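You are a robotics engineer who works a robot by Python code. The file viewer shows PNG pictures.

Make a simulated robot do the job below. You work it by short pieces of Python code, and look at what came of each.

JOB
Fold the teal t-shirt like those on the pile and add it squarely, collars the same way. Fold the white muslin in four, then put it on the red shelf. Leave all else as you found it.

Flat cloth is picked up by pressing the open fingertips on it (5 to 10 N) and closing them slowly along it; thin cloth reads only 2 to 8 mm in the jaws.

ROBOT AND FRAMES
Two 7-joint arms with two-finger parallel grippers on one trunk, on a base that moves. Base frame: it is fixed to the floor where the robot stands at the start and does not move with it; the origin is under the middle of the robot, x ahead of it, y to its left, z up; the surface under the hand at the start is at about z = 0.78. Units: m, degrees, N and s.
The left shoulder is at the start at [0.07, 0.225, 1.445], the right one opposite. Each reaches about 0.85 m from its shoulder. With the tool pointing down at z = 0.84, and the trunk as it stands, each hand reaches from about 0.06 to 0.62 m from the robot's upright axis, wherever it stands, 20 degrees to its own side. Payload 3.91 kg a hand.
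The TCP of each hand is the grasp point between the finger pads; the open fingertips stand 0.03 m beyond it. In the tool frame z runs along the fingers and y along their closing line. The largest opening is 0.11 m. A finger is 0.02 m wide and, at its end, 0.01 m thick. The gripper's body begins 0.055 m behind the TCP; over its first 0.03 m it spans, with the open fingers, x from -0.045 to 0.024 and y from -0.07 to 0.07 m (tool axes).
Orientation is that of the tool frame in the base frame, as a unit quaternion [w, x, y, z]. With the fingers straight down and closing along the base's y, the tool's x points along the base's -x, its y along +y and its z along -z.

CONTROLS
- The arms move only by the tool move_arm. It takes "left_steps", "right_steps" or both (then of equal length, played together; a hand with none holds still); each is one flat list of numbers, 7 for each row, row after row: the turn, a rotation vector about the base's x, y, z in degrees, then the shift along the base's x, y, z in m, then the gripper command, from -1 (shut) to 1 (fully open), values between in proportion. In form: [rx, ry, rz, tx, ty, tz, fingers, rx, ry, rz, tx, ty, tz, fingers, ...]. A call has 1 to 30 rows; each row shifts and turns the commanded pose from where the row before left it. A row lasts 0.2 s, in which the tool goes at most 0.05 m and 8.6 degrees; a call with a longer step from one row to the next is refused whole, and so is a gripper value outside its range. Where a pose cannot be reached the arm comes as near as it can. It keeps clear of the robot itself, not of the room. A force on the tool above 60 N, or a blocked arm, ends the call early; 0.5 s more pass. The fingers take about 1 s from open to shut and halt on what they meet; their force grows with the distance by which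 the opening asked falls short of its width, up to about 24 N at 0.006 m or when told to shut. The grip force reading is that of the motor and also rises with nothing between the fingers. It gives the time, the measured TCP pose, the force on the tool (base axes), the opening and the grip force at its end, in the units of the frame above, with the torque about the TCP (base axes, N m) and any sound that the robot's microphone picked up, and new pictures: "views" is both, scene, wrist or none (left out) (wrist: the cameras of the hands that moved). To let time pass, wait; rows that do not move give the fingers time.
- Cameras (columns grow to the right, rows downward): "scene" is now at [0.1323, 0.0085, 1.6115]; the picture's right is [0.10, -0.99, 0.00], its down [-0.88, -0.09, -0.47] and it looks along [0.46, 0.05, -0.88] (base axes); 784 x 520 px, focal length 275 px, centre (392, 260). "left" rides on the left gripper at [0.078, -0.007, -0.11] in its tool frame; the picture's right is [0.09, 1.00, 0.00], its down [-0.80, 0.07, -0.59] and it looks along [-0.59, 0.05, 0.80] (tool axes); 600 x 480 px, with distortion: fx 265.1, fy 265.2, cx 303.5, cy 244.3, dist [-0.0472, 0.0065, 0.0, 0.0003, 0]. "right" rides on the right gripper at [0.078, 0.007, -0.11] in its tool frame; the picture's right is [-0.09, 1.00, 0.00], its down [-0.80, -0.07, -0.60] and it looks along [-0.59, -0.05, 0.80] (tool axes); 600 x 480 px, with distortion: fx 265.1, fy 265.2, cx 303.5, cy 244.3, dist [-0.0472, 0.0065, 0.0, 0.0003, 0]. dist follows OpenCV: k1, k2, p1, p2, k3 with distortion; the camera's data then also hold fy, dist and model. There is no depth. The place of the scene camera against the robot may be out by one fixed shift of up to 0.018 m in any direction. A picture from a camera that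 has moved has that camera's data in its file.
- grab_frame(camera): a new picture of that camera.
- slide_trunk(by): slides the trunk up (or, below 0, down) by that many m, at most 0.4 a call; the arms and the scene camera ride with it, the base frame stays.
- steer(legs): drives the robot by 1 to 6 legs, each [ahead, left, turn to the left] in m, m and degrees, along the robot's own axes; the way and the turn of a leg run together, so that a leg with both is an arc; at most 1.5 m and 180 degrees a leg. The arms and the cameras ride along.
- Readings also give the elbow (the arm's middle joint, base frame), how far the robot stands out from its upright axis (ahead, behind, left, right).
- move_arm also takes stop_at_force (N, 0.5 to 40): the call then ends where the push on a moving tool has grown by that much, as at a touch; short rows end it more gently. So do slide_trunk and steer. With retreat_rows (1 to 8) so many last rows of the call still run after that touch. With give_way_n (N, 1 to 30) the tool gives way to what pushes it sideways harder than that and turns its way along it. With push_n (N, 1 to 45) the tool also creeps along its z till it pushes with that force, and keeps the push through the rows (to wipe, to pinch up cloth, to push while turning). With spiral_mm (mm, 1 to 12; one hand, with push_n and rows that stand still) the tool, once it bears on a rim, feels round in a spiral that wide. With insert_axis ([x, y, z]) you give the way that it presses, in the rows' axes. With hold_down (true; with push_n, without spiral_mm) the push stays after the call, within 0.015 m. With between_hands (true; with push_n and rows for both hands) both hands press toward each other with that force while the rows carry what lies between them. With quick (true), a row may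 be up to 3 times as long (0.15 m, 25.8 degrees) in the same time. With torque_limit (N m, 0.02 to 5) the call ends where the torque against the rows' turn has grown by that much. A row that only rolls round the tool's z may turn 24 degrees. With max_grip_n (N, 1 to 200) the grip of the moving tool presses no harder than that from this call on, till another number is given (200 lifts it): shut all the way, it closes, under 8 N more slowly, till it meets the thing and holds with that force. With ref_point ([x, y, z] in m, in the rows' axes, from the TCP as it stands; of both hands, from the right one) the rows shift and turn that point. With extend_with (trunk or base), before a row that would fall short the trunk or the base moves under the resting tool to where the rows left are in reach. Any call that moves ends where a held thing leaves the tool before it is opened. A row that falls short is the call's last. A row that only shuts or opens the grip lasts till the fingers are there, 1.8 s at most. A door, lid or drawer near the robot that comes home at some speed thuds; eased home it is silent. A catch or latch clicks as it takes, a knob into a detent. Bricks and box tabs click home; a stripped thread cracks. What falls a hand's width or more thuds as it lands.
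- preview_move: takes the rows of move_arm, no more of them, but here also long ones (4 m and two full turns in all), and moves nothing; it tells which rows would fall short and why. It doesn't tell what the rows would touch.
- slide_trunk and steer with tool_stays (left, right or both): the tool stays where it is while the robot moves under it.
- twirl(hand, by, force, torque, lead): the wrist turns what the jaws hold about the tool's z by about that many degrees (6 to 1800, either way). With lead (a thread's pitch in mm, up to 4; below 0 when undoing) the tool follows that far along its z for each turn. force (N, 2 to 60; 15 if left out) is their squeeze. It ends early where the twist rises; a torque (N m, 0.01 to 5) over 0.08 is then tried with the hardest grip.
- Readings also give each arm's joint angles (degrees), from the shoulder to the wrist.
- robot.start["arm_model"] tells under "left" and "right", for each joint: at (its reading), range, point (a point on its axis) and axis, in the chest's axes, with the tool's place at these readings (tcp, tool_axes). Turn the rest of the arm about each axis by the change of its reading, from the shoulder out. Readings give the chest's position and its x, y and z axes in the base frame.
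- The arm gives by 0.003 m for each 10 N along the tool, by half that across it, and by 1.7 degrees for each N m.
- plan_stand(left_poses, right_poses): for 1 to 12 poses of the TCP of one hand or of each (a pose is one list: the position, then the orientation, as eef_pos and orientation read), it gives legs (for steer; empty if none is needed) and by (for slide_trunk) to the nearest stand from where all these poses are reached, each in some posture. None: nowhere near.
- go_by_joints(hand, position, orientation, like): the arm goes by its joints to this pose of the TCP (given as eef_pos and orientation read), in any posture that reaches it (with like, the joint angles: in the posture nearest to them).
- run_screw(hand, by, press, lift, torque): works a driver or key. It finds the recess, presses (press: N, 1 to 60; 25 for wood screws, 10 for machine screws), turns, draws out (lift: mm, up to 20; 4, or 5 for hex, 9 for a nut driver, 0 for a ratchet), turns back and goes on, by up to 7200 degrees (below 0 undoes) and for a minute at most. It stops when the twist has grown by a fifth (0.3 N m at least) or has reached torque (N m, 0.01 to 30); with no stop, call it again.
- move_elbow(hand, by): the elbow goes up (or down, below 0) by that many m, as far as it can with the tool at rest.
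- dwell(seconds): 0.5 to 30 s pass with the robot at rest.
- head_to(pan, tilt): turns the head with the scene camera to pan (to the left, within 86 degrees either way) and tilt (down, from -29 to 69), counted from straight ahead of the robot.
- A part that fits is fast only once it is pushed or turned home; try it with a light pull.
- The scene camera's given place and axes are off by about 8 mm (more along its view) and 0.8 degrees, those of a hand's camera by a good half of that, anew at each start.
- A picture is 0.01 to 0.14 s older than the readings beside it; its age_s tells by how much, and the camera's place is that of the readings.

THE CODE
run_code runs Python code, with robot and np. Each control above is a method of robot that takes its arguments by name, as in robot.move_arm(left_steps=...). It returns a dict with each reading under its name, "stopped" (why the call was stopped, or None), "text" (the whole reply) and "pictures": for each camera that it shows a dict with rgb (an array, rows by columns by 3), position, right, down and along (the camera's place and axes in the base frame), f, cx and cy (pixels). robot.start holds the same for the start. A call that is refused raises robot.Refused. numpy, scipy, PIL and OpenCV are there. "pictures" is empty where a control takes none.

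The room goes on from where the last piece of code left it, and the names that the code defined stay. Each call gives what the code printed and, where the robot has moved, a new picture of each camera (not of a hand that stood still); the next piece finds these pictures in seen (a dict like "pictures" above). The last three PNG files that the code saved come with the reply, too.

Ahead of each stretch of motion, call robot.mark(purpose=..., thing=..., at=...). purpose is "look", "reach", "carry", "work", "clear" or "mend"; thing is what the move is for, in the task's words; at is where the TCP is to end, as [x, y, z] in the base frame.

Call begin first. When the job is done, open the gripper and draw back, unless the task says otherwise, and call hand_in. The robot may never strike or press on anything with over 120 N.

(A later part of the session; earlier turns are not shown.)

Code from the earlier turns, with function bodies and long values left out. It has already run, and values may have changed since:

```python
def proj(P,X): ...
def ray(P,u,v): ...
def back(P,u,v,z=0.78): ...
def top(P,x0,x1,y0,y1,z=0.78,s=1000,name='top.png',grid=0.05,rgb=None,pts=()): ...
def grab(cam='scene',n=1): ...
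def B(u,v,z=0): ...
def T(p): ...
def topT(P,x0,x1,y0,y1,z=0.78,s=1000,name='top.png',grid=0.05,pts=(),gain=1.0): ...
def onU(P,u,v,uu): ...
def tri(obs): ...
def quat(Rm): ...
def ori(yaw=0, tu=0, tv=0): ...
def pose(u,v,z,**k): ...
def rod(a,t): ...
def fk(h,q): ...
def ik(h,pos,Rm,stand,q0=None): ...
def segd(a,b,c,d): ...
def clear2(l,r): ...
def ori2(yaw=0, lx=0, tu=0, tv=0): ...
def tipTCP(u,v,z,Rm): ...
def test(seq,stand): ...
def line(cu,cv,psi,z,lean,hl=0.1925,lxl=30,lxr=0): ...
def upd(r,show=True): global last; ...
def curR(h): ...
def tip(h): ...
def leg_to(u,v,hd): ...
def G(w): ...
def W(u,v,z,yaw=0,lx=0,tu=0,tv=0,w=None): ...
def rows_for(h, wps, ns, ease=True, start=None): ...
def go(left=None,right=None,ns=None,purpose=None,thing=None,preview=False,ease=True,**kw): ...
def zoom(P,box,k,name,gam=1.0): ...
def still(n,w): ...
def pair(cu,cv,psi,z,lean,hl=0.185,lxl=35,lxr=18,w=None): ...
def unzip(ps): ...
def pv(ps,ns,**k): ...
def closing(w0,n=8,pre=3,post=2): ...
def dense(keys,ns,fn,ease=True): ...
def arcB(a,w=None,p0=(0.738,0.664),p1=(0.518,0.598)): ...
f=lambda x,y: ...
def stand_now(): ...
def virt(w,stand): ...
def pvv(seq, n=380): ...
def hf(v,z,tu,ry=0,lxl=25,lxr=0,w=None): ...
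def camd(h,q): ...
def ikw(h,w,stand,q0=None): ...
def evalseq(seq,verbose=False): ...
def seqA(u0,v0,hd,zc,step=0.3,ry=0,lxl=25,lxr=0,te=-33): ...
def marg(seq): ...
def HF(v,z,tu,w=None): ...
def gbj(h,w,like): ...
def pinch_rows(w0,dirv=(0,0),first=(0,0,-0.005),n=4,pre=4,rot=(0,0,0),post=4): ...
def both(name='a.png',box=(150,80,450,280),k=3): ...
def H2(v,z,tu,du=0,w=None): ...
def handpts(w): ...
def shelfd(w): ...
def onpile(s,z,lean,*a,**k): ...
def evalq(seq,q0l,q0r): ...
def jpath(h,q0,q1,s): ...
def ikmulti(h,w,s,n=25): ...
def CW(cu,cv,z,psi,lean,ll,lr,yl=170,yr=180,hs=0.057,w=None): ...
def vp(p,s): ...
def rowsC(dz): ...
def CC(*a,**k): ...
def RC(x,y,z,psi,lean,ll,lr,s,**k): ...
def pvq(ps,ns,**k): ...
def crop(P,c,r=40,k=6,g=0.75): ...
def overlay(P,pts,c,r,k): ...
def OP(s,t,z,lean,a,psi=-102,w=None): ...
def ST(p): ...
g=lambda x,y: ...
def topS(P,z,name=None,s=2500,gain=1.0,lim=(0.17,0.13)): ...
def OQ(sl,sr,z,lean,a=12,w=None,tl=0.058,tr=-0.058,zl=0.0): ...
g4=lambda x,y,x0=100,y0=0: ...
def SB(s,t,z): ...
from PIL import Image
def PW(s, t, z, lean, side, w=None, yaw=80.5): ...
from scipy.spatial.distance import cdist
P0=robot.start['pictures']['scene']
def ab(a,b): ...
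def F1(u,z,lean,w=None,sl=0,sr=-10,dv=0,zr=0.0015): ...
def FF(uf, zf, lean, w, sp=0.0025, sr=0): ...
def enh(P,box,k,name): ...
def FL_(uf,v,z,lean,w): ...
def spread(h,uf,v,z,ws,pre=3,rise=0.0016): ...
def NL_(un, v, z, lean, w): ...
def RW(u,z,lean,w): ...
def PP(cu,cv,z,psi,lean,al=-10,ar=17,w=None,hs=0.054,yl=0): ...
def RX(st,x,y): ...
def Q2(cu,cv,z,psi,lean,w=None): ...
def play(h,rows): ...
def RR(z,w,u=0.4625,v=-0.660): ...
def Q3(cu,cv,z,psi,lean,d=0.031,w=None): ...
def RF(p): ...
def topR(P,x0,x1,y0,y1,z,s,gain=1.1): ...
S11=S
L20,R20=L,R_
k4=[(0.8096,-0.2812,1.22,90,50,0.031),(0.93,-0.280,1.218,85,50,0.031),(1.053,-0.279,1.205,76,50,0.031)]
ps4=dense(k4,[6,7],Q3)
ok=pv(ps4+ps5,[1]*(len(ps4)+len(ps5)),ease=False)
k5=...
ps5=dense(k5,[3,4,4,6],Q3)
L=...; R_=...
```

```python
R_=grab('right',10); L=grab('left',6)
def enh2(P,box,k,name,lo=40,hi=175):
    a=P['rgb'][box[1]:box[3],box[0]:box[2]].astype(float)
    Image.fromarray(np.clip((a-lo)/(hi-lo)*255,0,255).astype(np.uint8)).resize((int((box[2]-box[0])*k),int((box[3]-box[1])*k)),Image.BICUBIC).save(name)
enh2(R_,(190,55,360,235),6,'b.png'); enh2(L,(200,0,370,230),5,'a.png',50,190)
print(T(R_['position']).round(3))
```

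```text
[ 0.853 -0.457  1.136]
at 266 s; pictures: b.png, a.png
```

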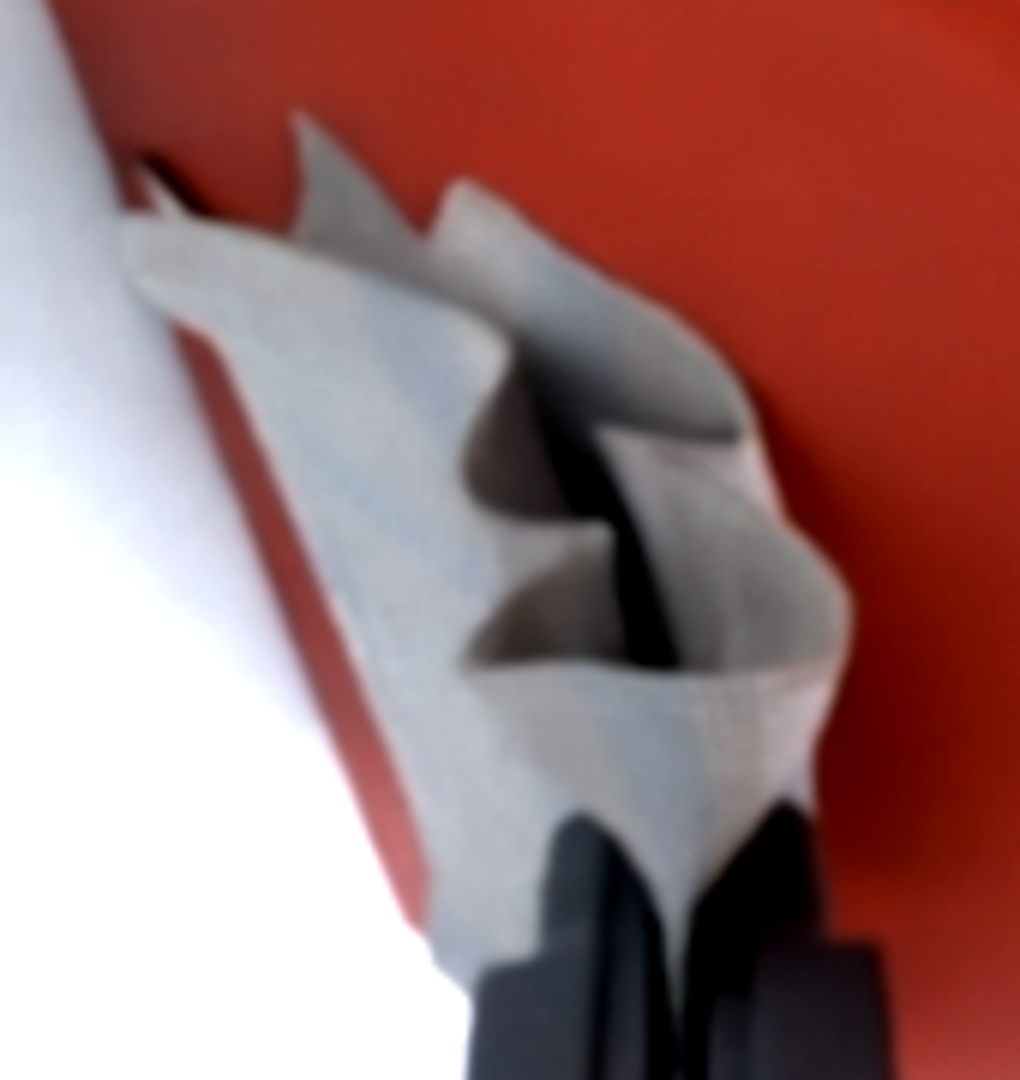

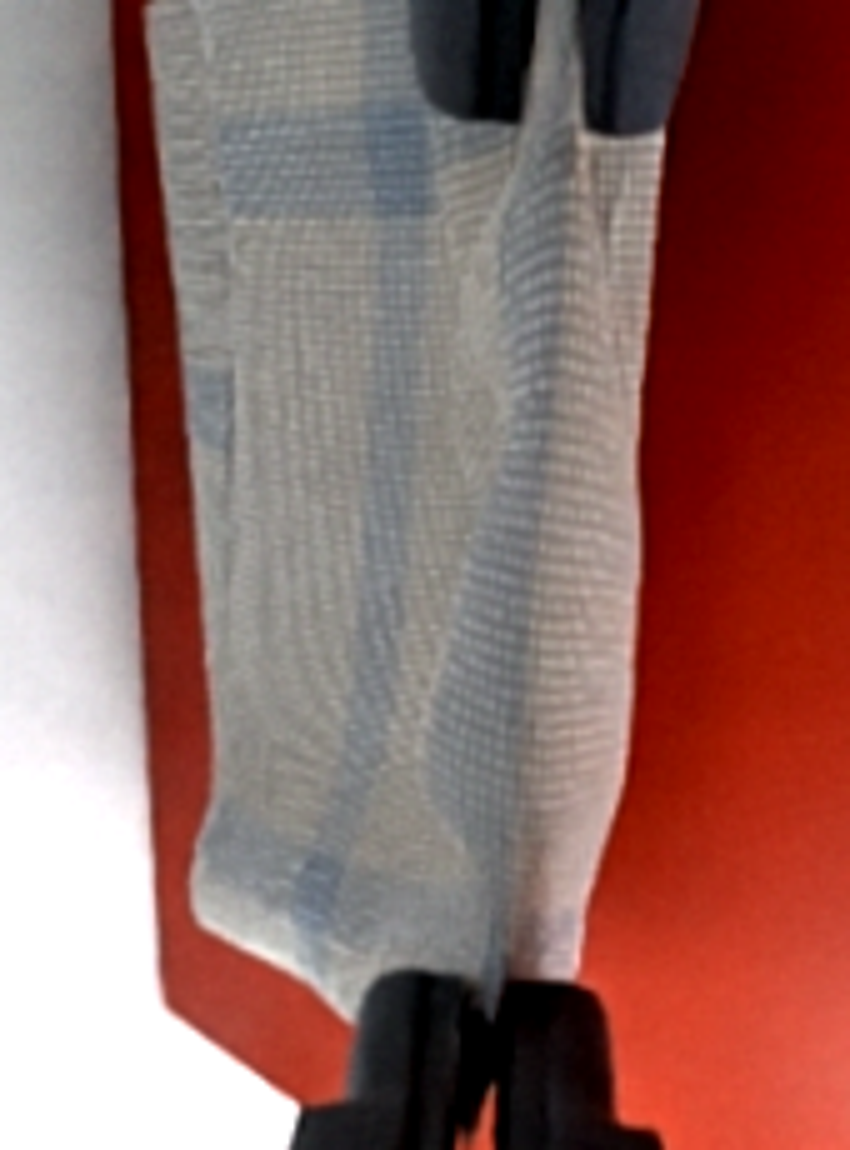

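```python
def Q4(cu,z,w,lean=50,d=0.031):
    sh=max(0,w/2-0.0015); return Q3(cu+sh*np.cos(np.radians(lean)),-0.277,z+sh*np.sin(np.radians(lean)),90,lean,d,w)
ps=[Q4(0.916,1.0765,0.0),Q4(0.916,1.0765,0.034),Q4(0.916,1.0765,0.034),Q4(0.885,1.0765,0.034)]; ns=[3,4,2,5]
if pv(ps,ns):
    l,r_=unzip(ps); go(l,r_,ns,'clear','white muslin')
    L=grab('left',4); R_=grab('right',6); S=grab('scene',4)
    enh2(R_,(170,35,400,265),4.5,'b.png')
    Image.fromarray(np.hstack([topT(P,0.82,1.10,-0.43,-0.14,z=1.062,s=2200,name=None) for P in (L,R_,S)])).save('t.png')
```

```text
every row is in reach
left rows 14 max step 0.009 m 0.1 deg
right rows 14 max step 0.009 m 0.2 deg
t 269.5 stopped None
left tip(T) [ 0.8706 -0.2283  1.1088] F [3.1, 1.1, 1.4] w 0.0343 ff 0.0 q [23.3, 13.1, -29.6, 98.6, -3.9, -66.5, 125.9]
right tip(T) [ 0.895  -0.3251  1.0884] F [0.8, 0.4, -0.8] w 0.034 ff 0.0 q [28.3, 10.7, -22.8, 84.6, -34.3, -43.0, -37.6]
stand [ 0.21  -0.306] -0.1 chest z 1.4004
at 269 s; pictures: scene, right, left, b.png, t.png
```

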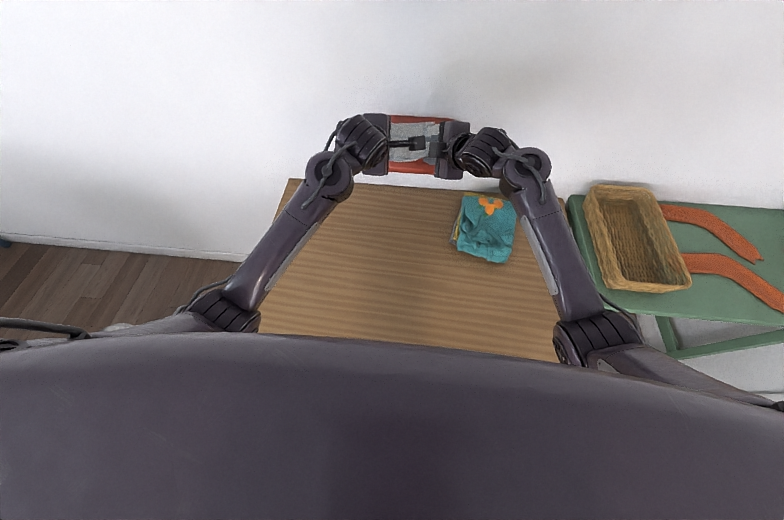

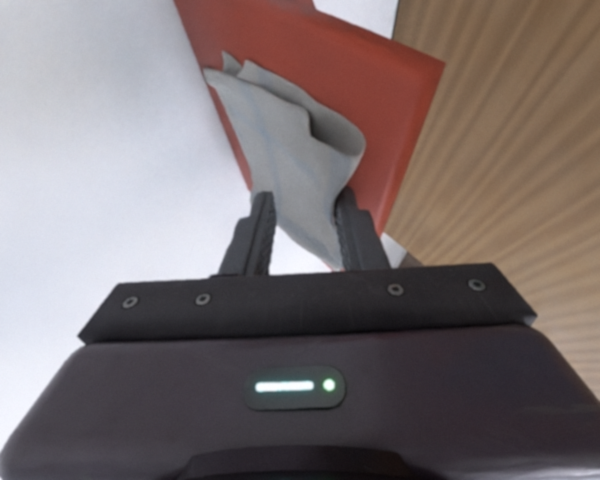

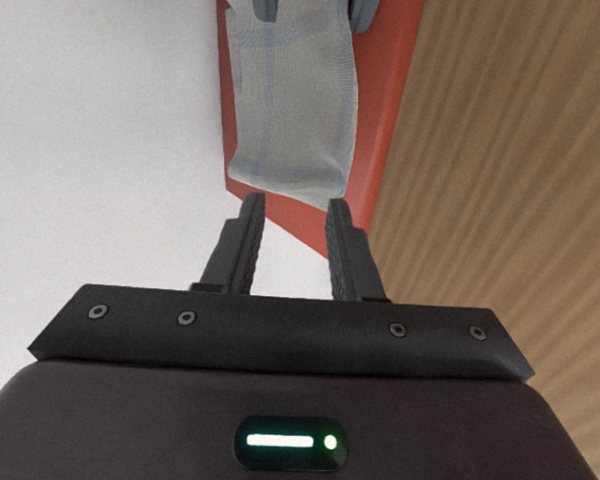

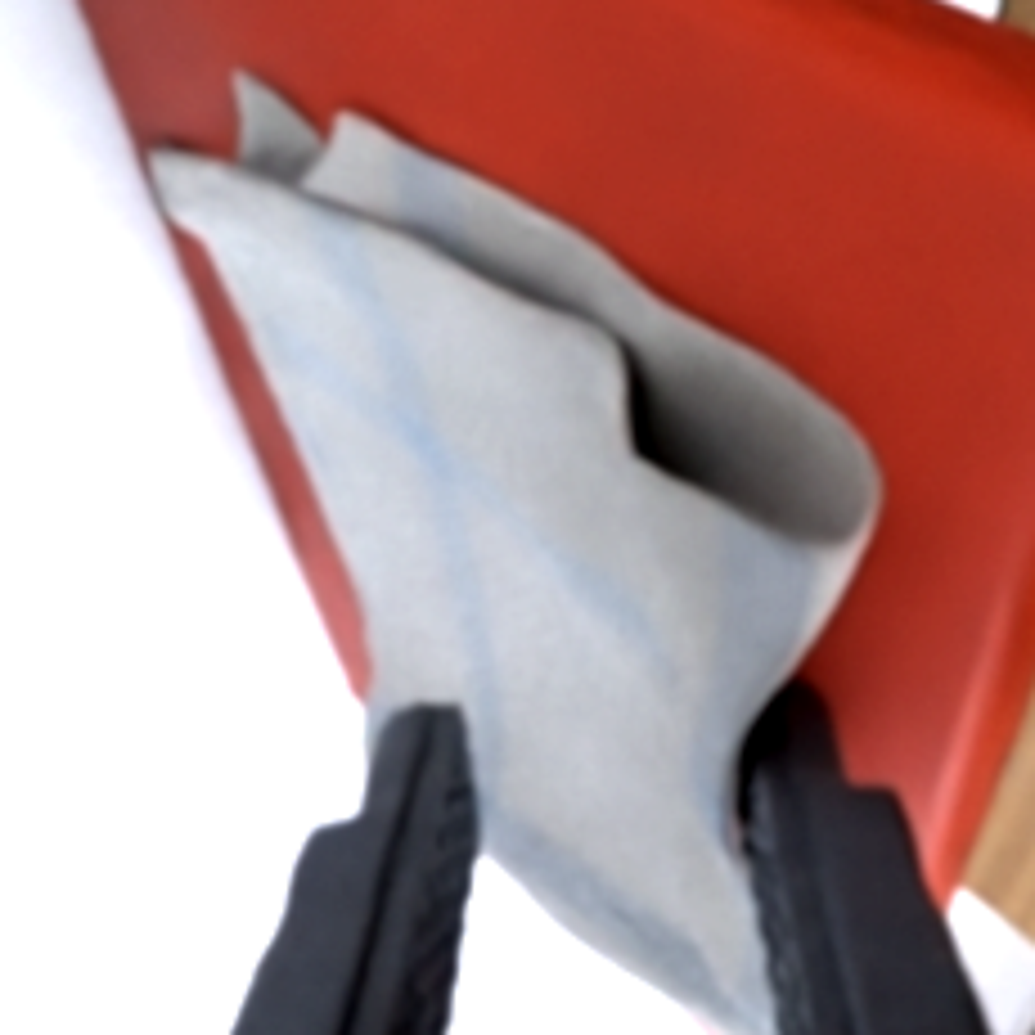

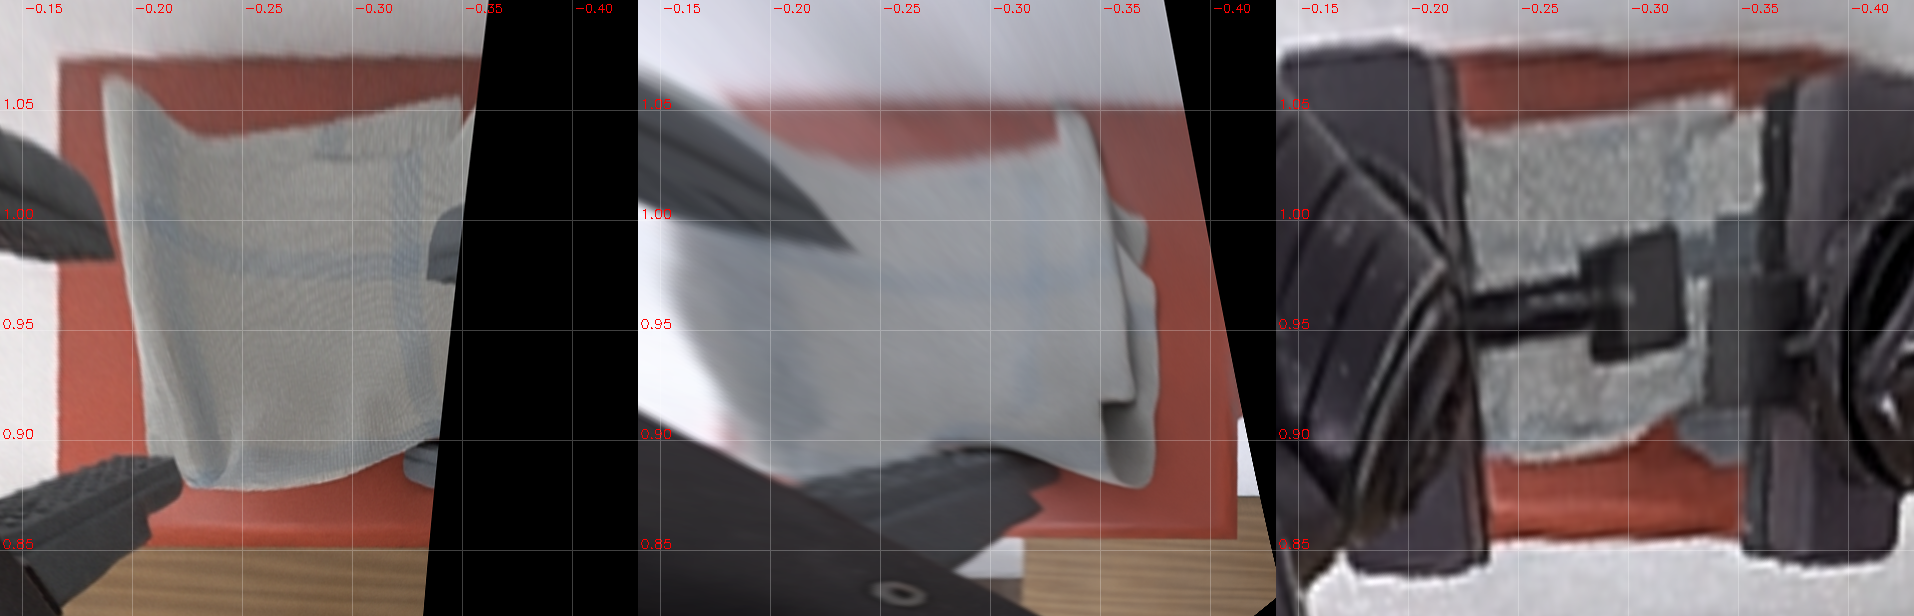

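```python
a,b=Q4(0.745,1.10,0.05); a['p']=a['p']+[0,0.05,0]; b['p']=b['p']+[0,-0.04,0.01]
ps=[Q4(0.838,1.0765,0.034),(a,b)]; ns=[5,6]
if pv(ps,ns):
    l,r_=unzip(ps); go(l,r_,ns,'clear','white muslin')
    L=grab('left',6); R_=grab('right',8); S=grab('scene',6)
    zoom(S,(345,95,475,195),8,'c.png')
    Image.fromarray(np.hstack([topT(P,0.82,1.10,-0.43,-0.14,z=1.066,s=2200,name=None) for P in (L,R_,S)])).save('t.png')
```

```text
every row is in reach
left rows 11 max step 0.023 m 0.1 deg
right rows 11 max step 0.023 m 0.0 deg
t 272.3 stopped None
left tip(T) [ 0.7368 -0.1782  1.1376] F [3.1, -1.4, 1.8] w 0.0503 ff 0.2 q [0.2, 21.8, -20.9, 129.9, -4.6, -74.0, 124.2]
right tip(T) [ 0.7606 -0.3662  1.1275] F [1.2, 1.2, -0.6] w 0.05 ff 0.1 q [8.5, 18.2, -12.5, 118.3, -50.4, -51.3, -22.0]
stand [ 0.21  -0.306] -0.1 chest z 1.4
at 272 s; pictures: scene, right, left, c.png, t.png
```

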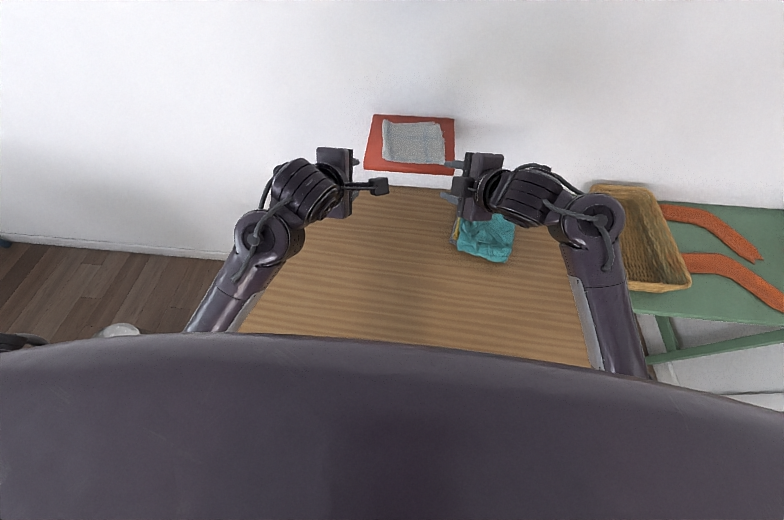

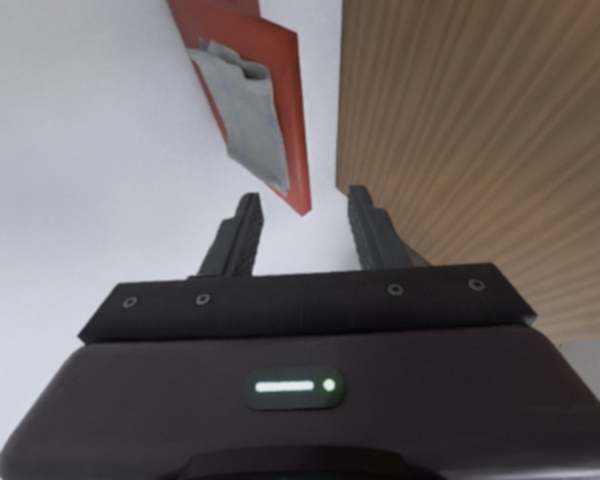

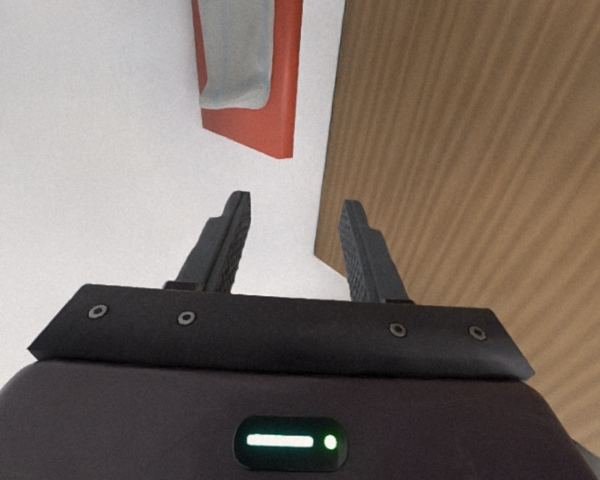

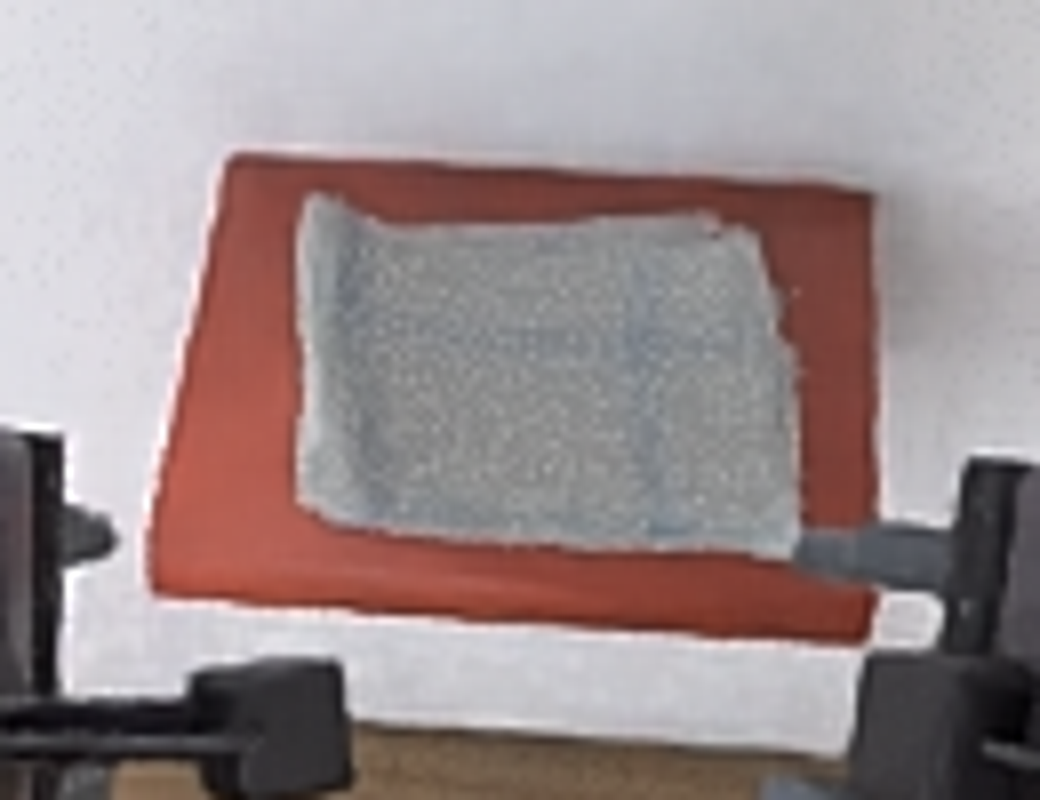

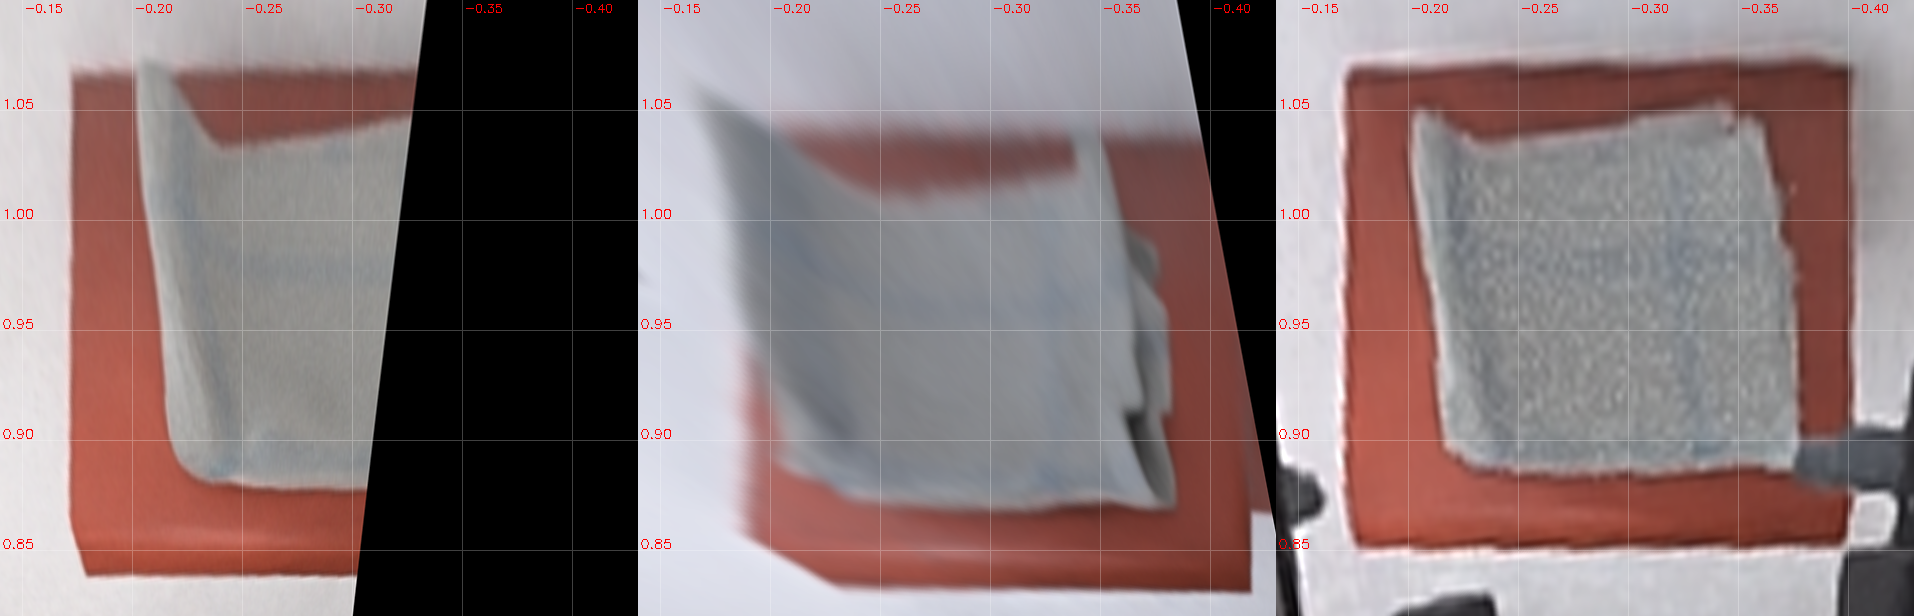

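```python
print('far-left corner',T(tri([(L,200,101),(R_,228,153),(S,384.8,119.5)])).round(3))
print('near-left corner',T(tri([(L,264,107),(R_,287,194),(S,383,158)])).round(3))
zoom(L,(170,0,320,170),5,'a.png'); zoom(R_,(160,0,330,225),4.5,'b.png')
o=[topT(P,0.55,1.15,-1.65,-0.40,z=0.80,s=700,name=None) for P in (P0,S11)]
Image.fromarray(np.vstack(o)).save('t.png')
```

```text
far-left corner [ 1.018 -0.212  1.082]
near-left corner [ 0.883 -0.22   1.071]
at 272 s; pictures: a.png, b.png, t.png
```

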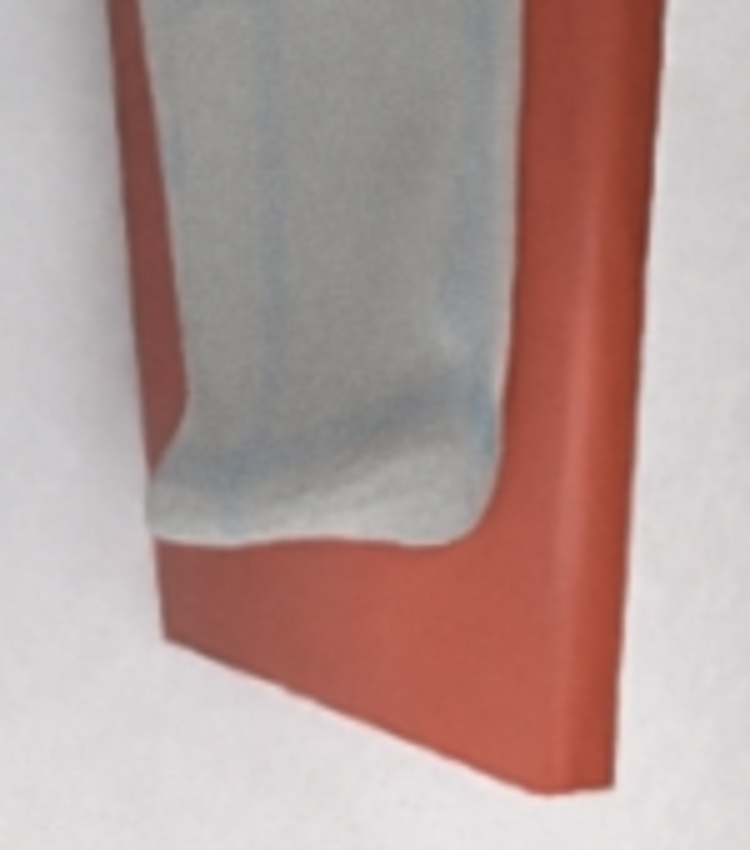

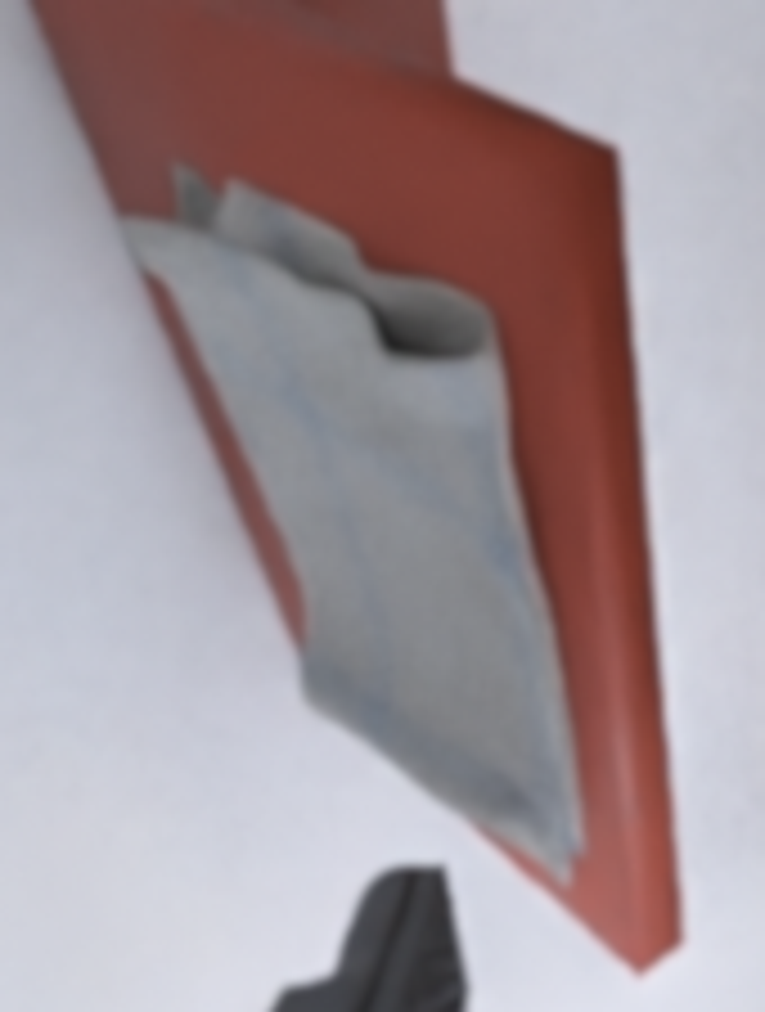

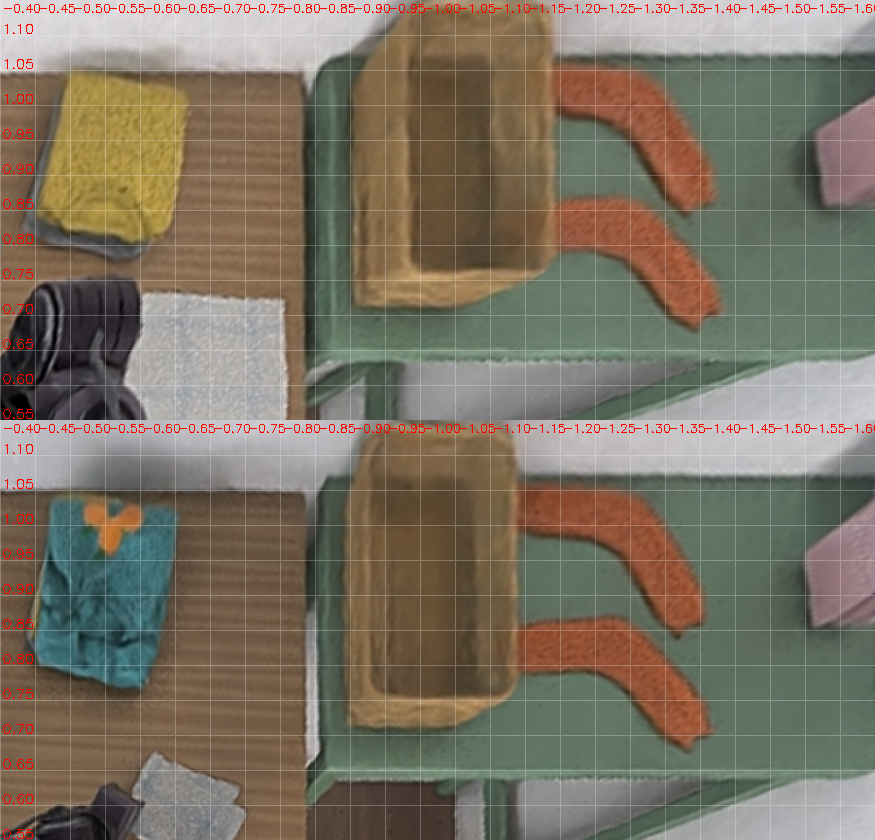

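```python
S=grab('scene',16); R_=grab('right',16)
zoom(S,(415,110,460,170),16,'c.png'); enh2(R_,(175,20,285,100),10,'b.png')
# shelf corners as reference in the same views
print('R shelf FR top',T(back(R_,297,33,1.059)).round(3),' back edge',T(back(R_,168,2,1.059)).round(3),T(back(R_,187,48,1.059)).round(3))
print('R bottom corner',T(back(R_,199.6,36.7,1.060)).round(3),'valley',T(back(R_,211.5,40,1.060)).round(3))
for n,p in [('bottom corner',(444.4,131.5)),('inner corner',(434.4,121.5)),('shelf BR',(454.4,119))]: print('S',n,T(back(S,*p,1.060)).round(3))
print('top corner',T(tri([(R_,187.5,48.5),(S,439.4,123.8)])).round(3))
```

```text
R shelf FR top [ 0.839 -0.414  1.059]  back edge [ 1.055 -0.389  1.059] [ 1.055 -0.342  1.059]
R bottom corner [ 1.   -0.37  1.06] valley [ 0.973 -0.374  1.06 ]
S bottom corner [ 1.02  -0.377  1.06 ]
S inner corner [ 1.06  -0.348  1.06 ]
S shelf BR [ 1.077 -0.405  1.06 ]
top corner [ 1.026 -0.358  1.073]
at 272 s; pictures: c.png, b.png
```

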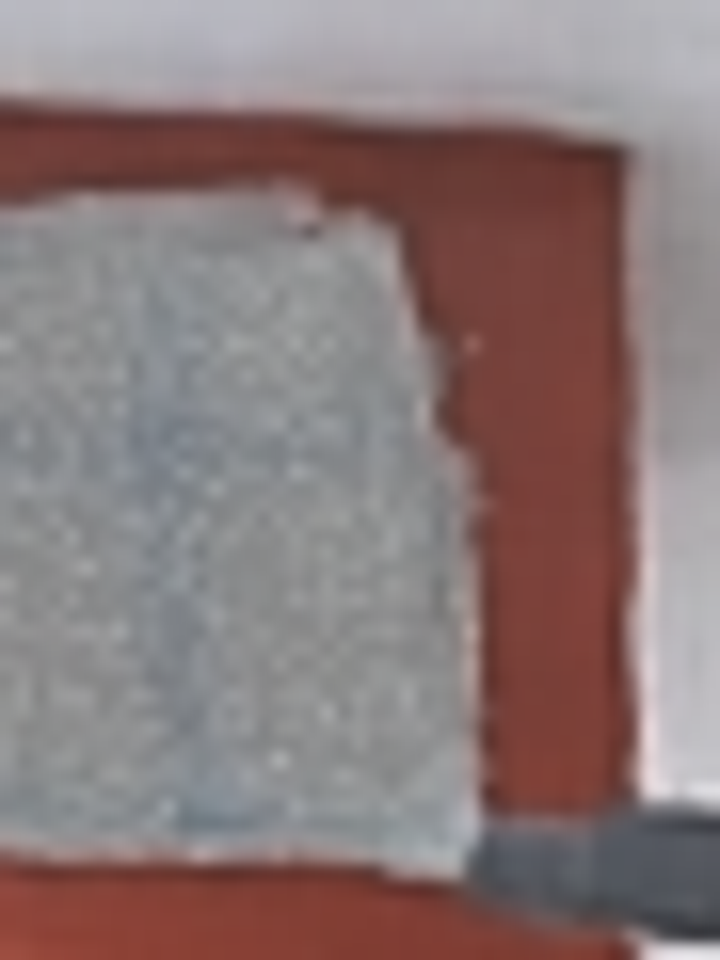

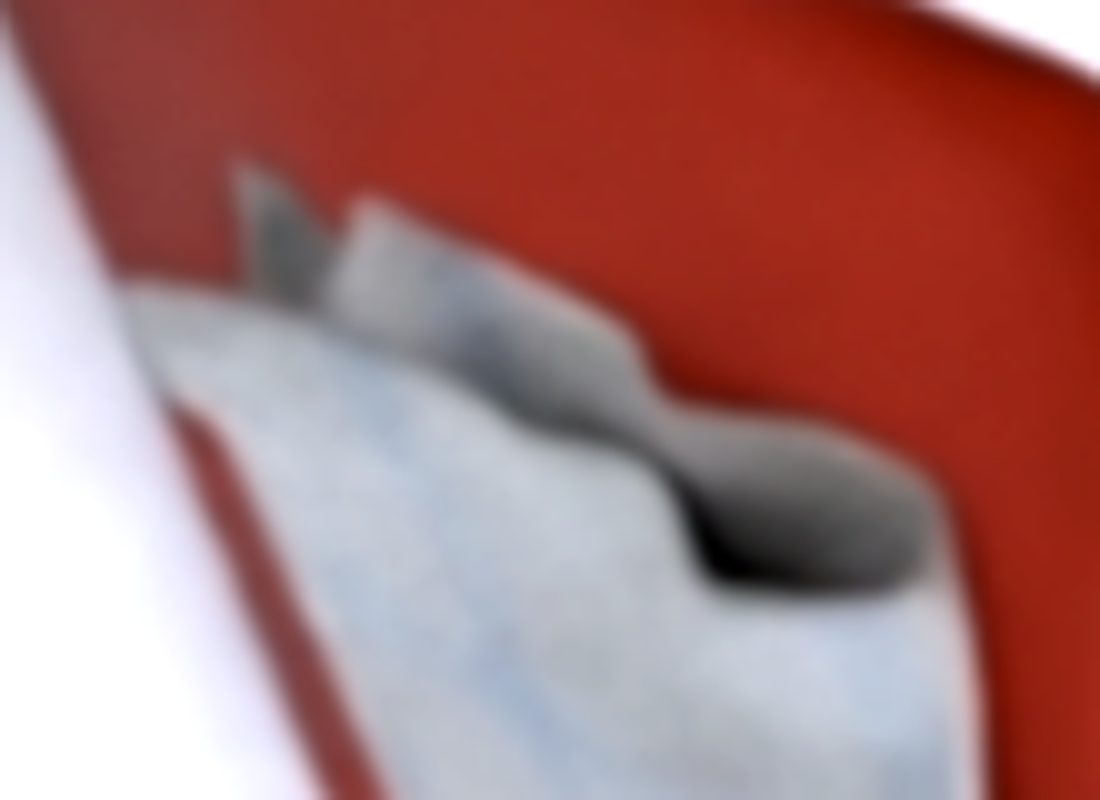

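```python
def RE(ue,v,ze,lean=40,side=-2,w=0.0):
    # lowest edge (outer edge of the lower finger) at (ue,v,ze)
    a=np.radians(lean); return W(ue+0.0105*np.cos(a),v,ze+0.0105*np.sin(a),90,side,0,-lean,w)
wr=[RE(0.88,-0.374,1.125,45,10,0.012),RE(0.975,-0.374,1.105,41,0),RE(1.005,-0.374,1.078)]; ns=[6,5,3]
lcur=dict(p=tip('left'),R=curR('left'),w=0.05)
rows=rows_for('right',wr,ns)[0]; pl=play('right',rows)
g=min(cdist(handpts(lcur),handpts(w)).min() for w in pl); print('gap',round(g,3),'max u',round(handpts(RE(1.03,-0.372,1.06))[:,0].max(),3),'shelf',[round(shelfd(w),3) for w in pl][-5:],round(shelfd(RE(1.005,-0.372,1.06)),3))
r=go(None,wr+[RE(1.006,-0.374,1.06),RE(1.03,-0.372,1.06)],ns+[2,3],preview=True)
if 'every row' in r['text'] and g>0.02:
    go(None,wr,ns,'mend','white muslin')
    R_=grab('right',10); S=grab('scene',6); L=grab('left',4)
    enh2(R_,(220,110,400,250),6,'b.png')
    topT(R_,0.92,1.09,-0.42,-0.30,z=1.0605,s=5000,name='t.png',grid=0.01)
```

```text
gap 0.094 max u 1.042 shelf [np.float64(0.054), np.float64(0.047), np.float64(0.038), np.float64(0.028), np.float64(0.023)] 0.005
right rows 19 max step 0.023 m 3.0 deg
every row is in reach
right rows 14 max step 0.024 m 3.1 deg
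t 275.7 stopped None
left tip(T) [ 0.7361 -0.1778  1.138 ] F [2.0, -0.5, 1.9] w 0.0503 ff 0.0 q [0.0, 22.1, -21.1, 130.3, -4.5, -74.1, 124.3]
right tip(T) [ 1.0131 -0.373   1.0855] F [0.3, 1.4, -0.3] w 0.0 ff 19.4 q [61.1, 0.7, -40.9, 40.4, -22.2, -55.2, -33.1]
stand [ 0.21  -0.306] -0.1 chest z 1.4
at 276 s; pictures: scene, right, b.png, t.png
```

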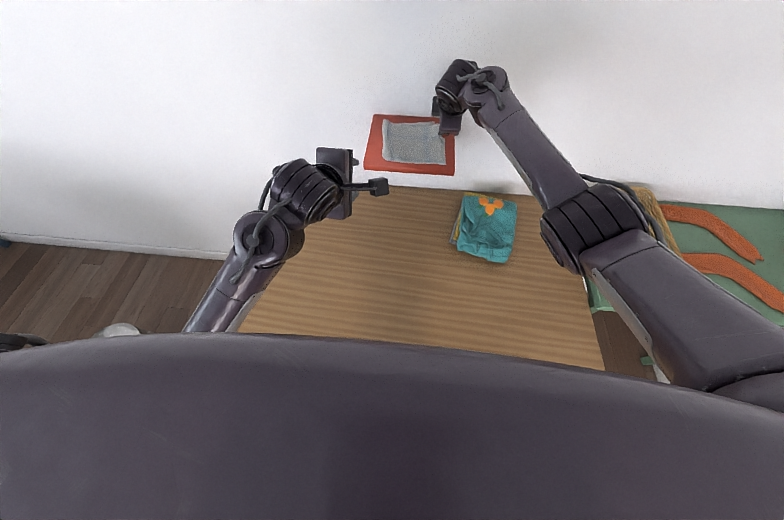

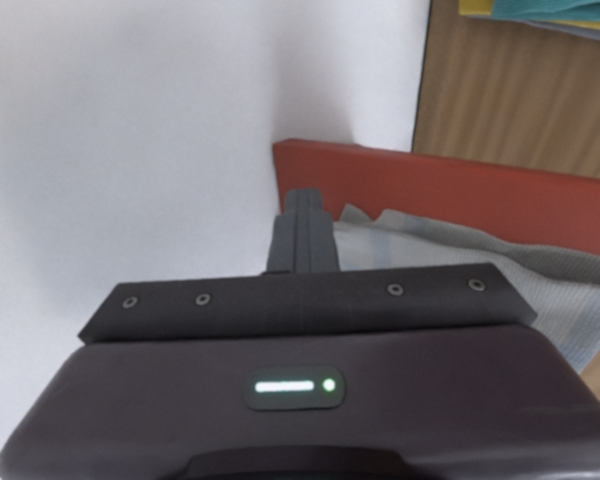

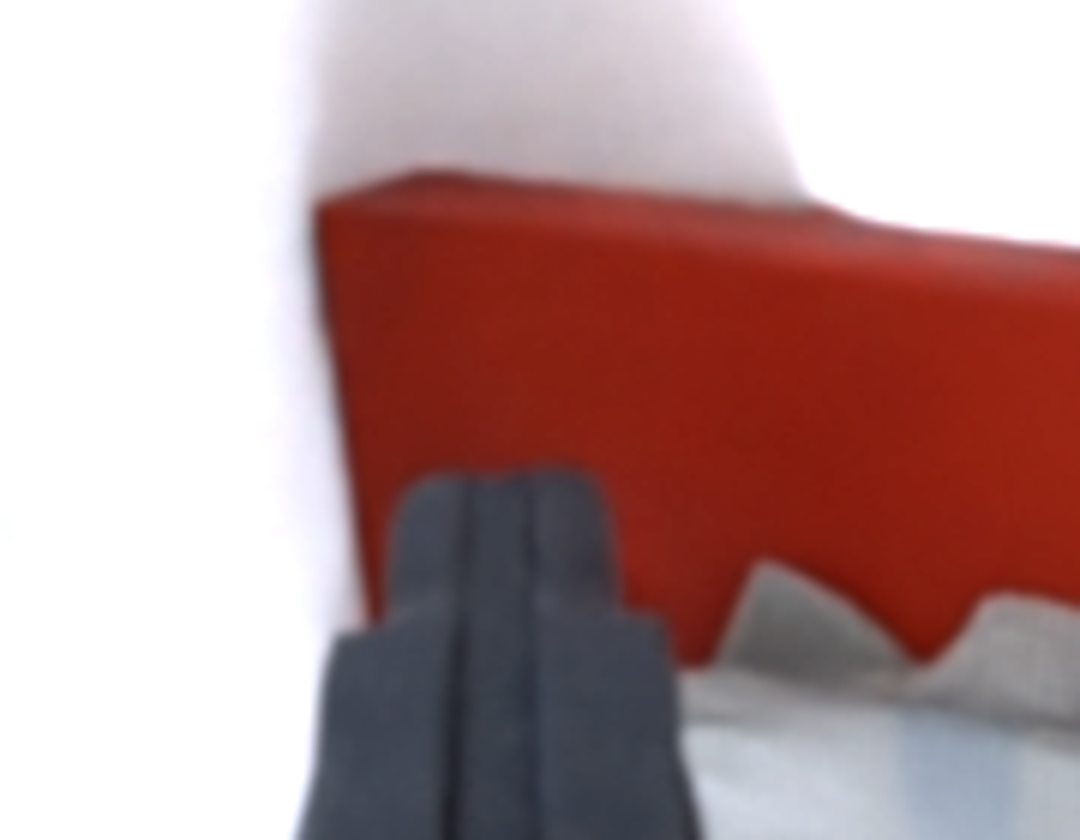

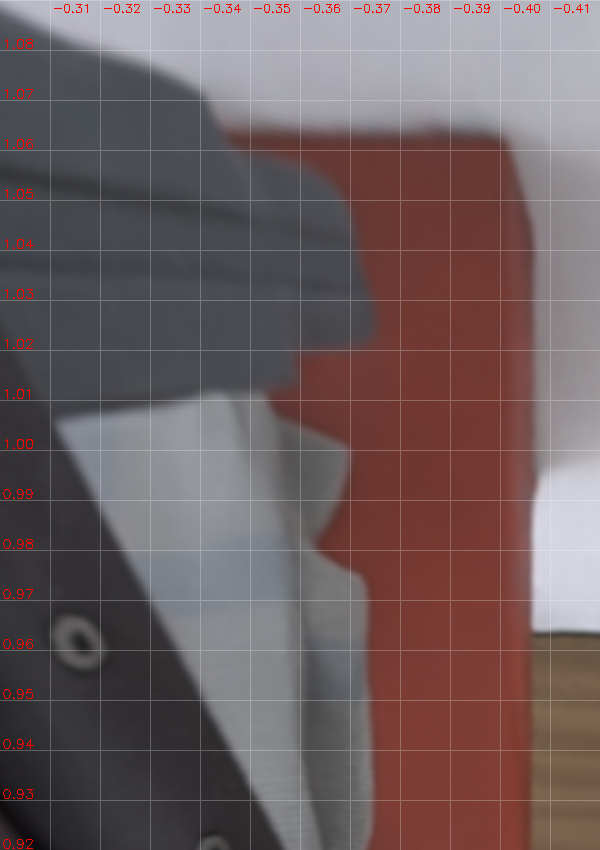

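```python
wr=[RE(1.000,-0.3725,1.070),RE(0.998,-0.372,1.0615),RE(0.998,-0.372,1.0615),RE(1.020,-0.370,1.0615)]; ns=[1,1,3,6]
go(None,wr,ns,'mend','white muslin',ease=False,push_n=5,insert_axis=[0,0,-1])
R_=grab('right',10); enh2(R_,(230,120,470,275),4.5,'b.png')
topT(R_,0.90,1.09,-0.42,-0.30,z=1.0605,s=5000,name='t.png',grid=0.01)
```

```text
right rows 11 max step 0.010 m 0.1 deg
t 278.4 stopped None
left tip(T) [ 0.7354 -0.1776  1.1383] F [3.6, -0.1, 0.9] w 0.0503 ff 0.0 q [0.2, 21.8, -21.0, 129.8, -4.6, -74.0, 124.2]
right tip(T) [ 1.0272 -0.3693  1.0662] F [-6.8, -3.0, 7.1] w 0.0 ff 19.1 q [66.8, -5.6, -41.4, 22.8, -18.0, -46.9, -37.3]
stand [ 0.21  -0.306] -0.1 chest z 1.4
at 278 s; pictures: scene, right, b.png, t.png
```

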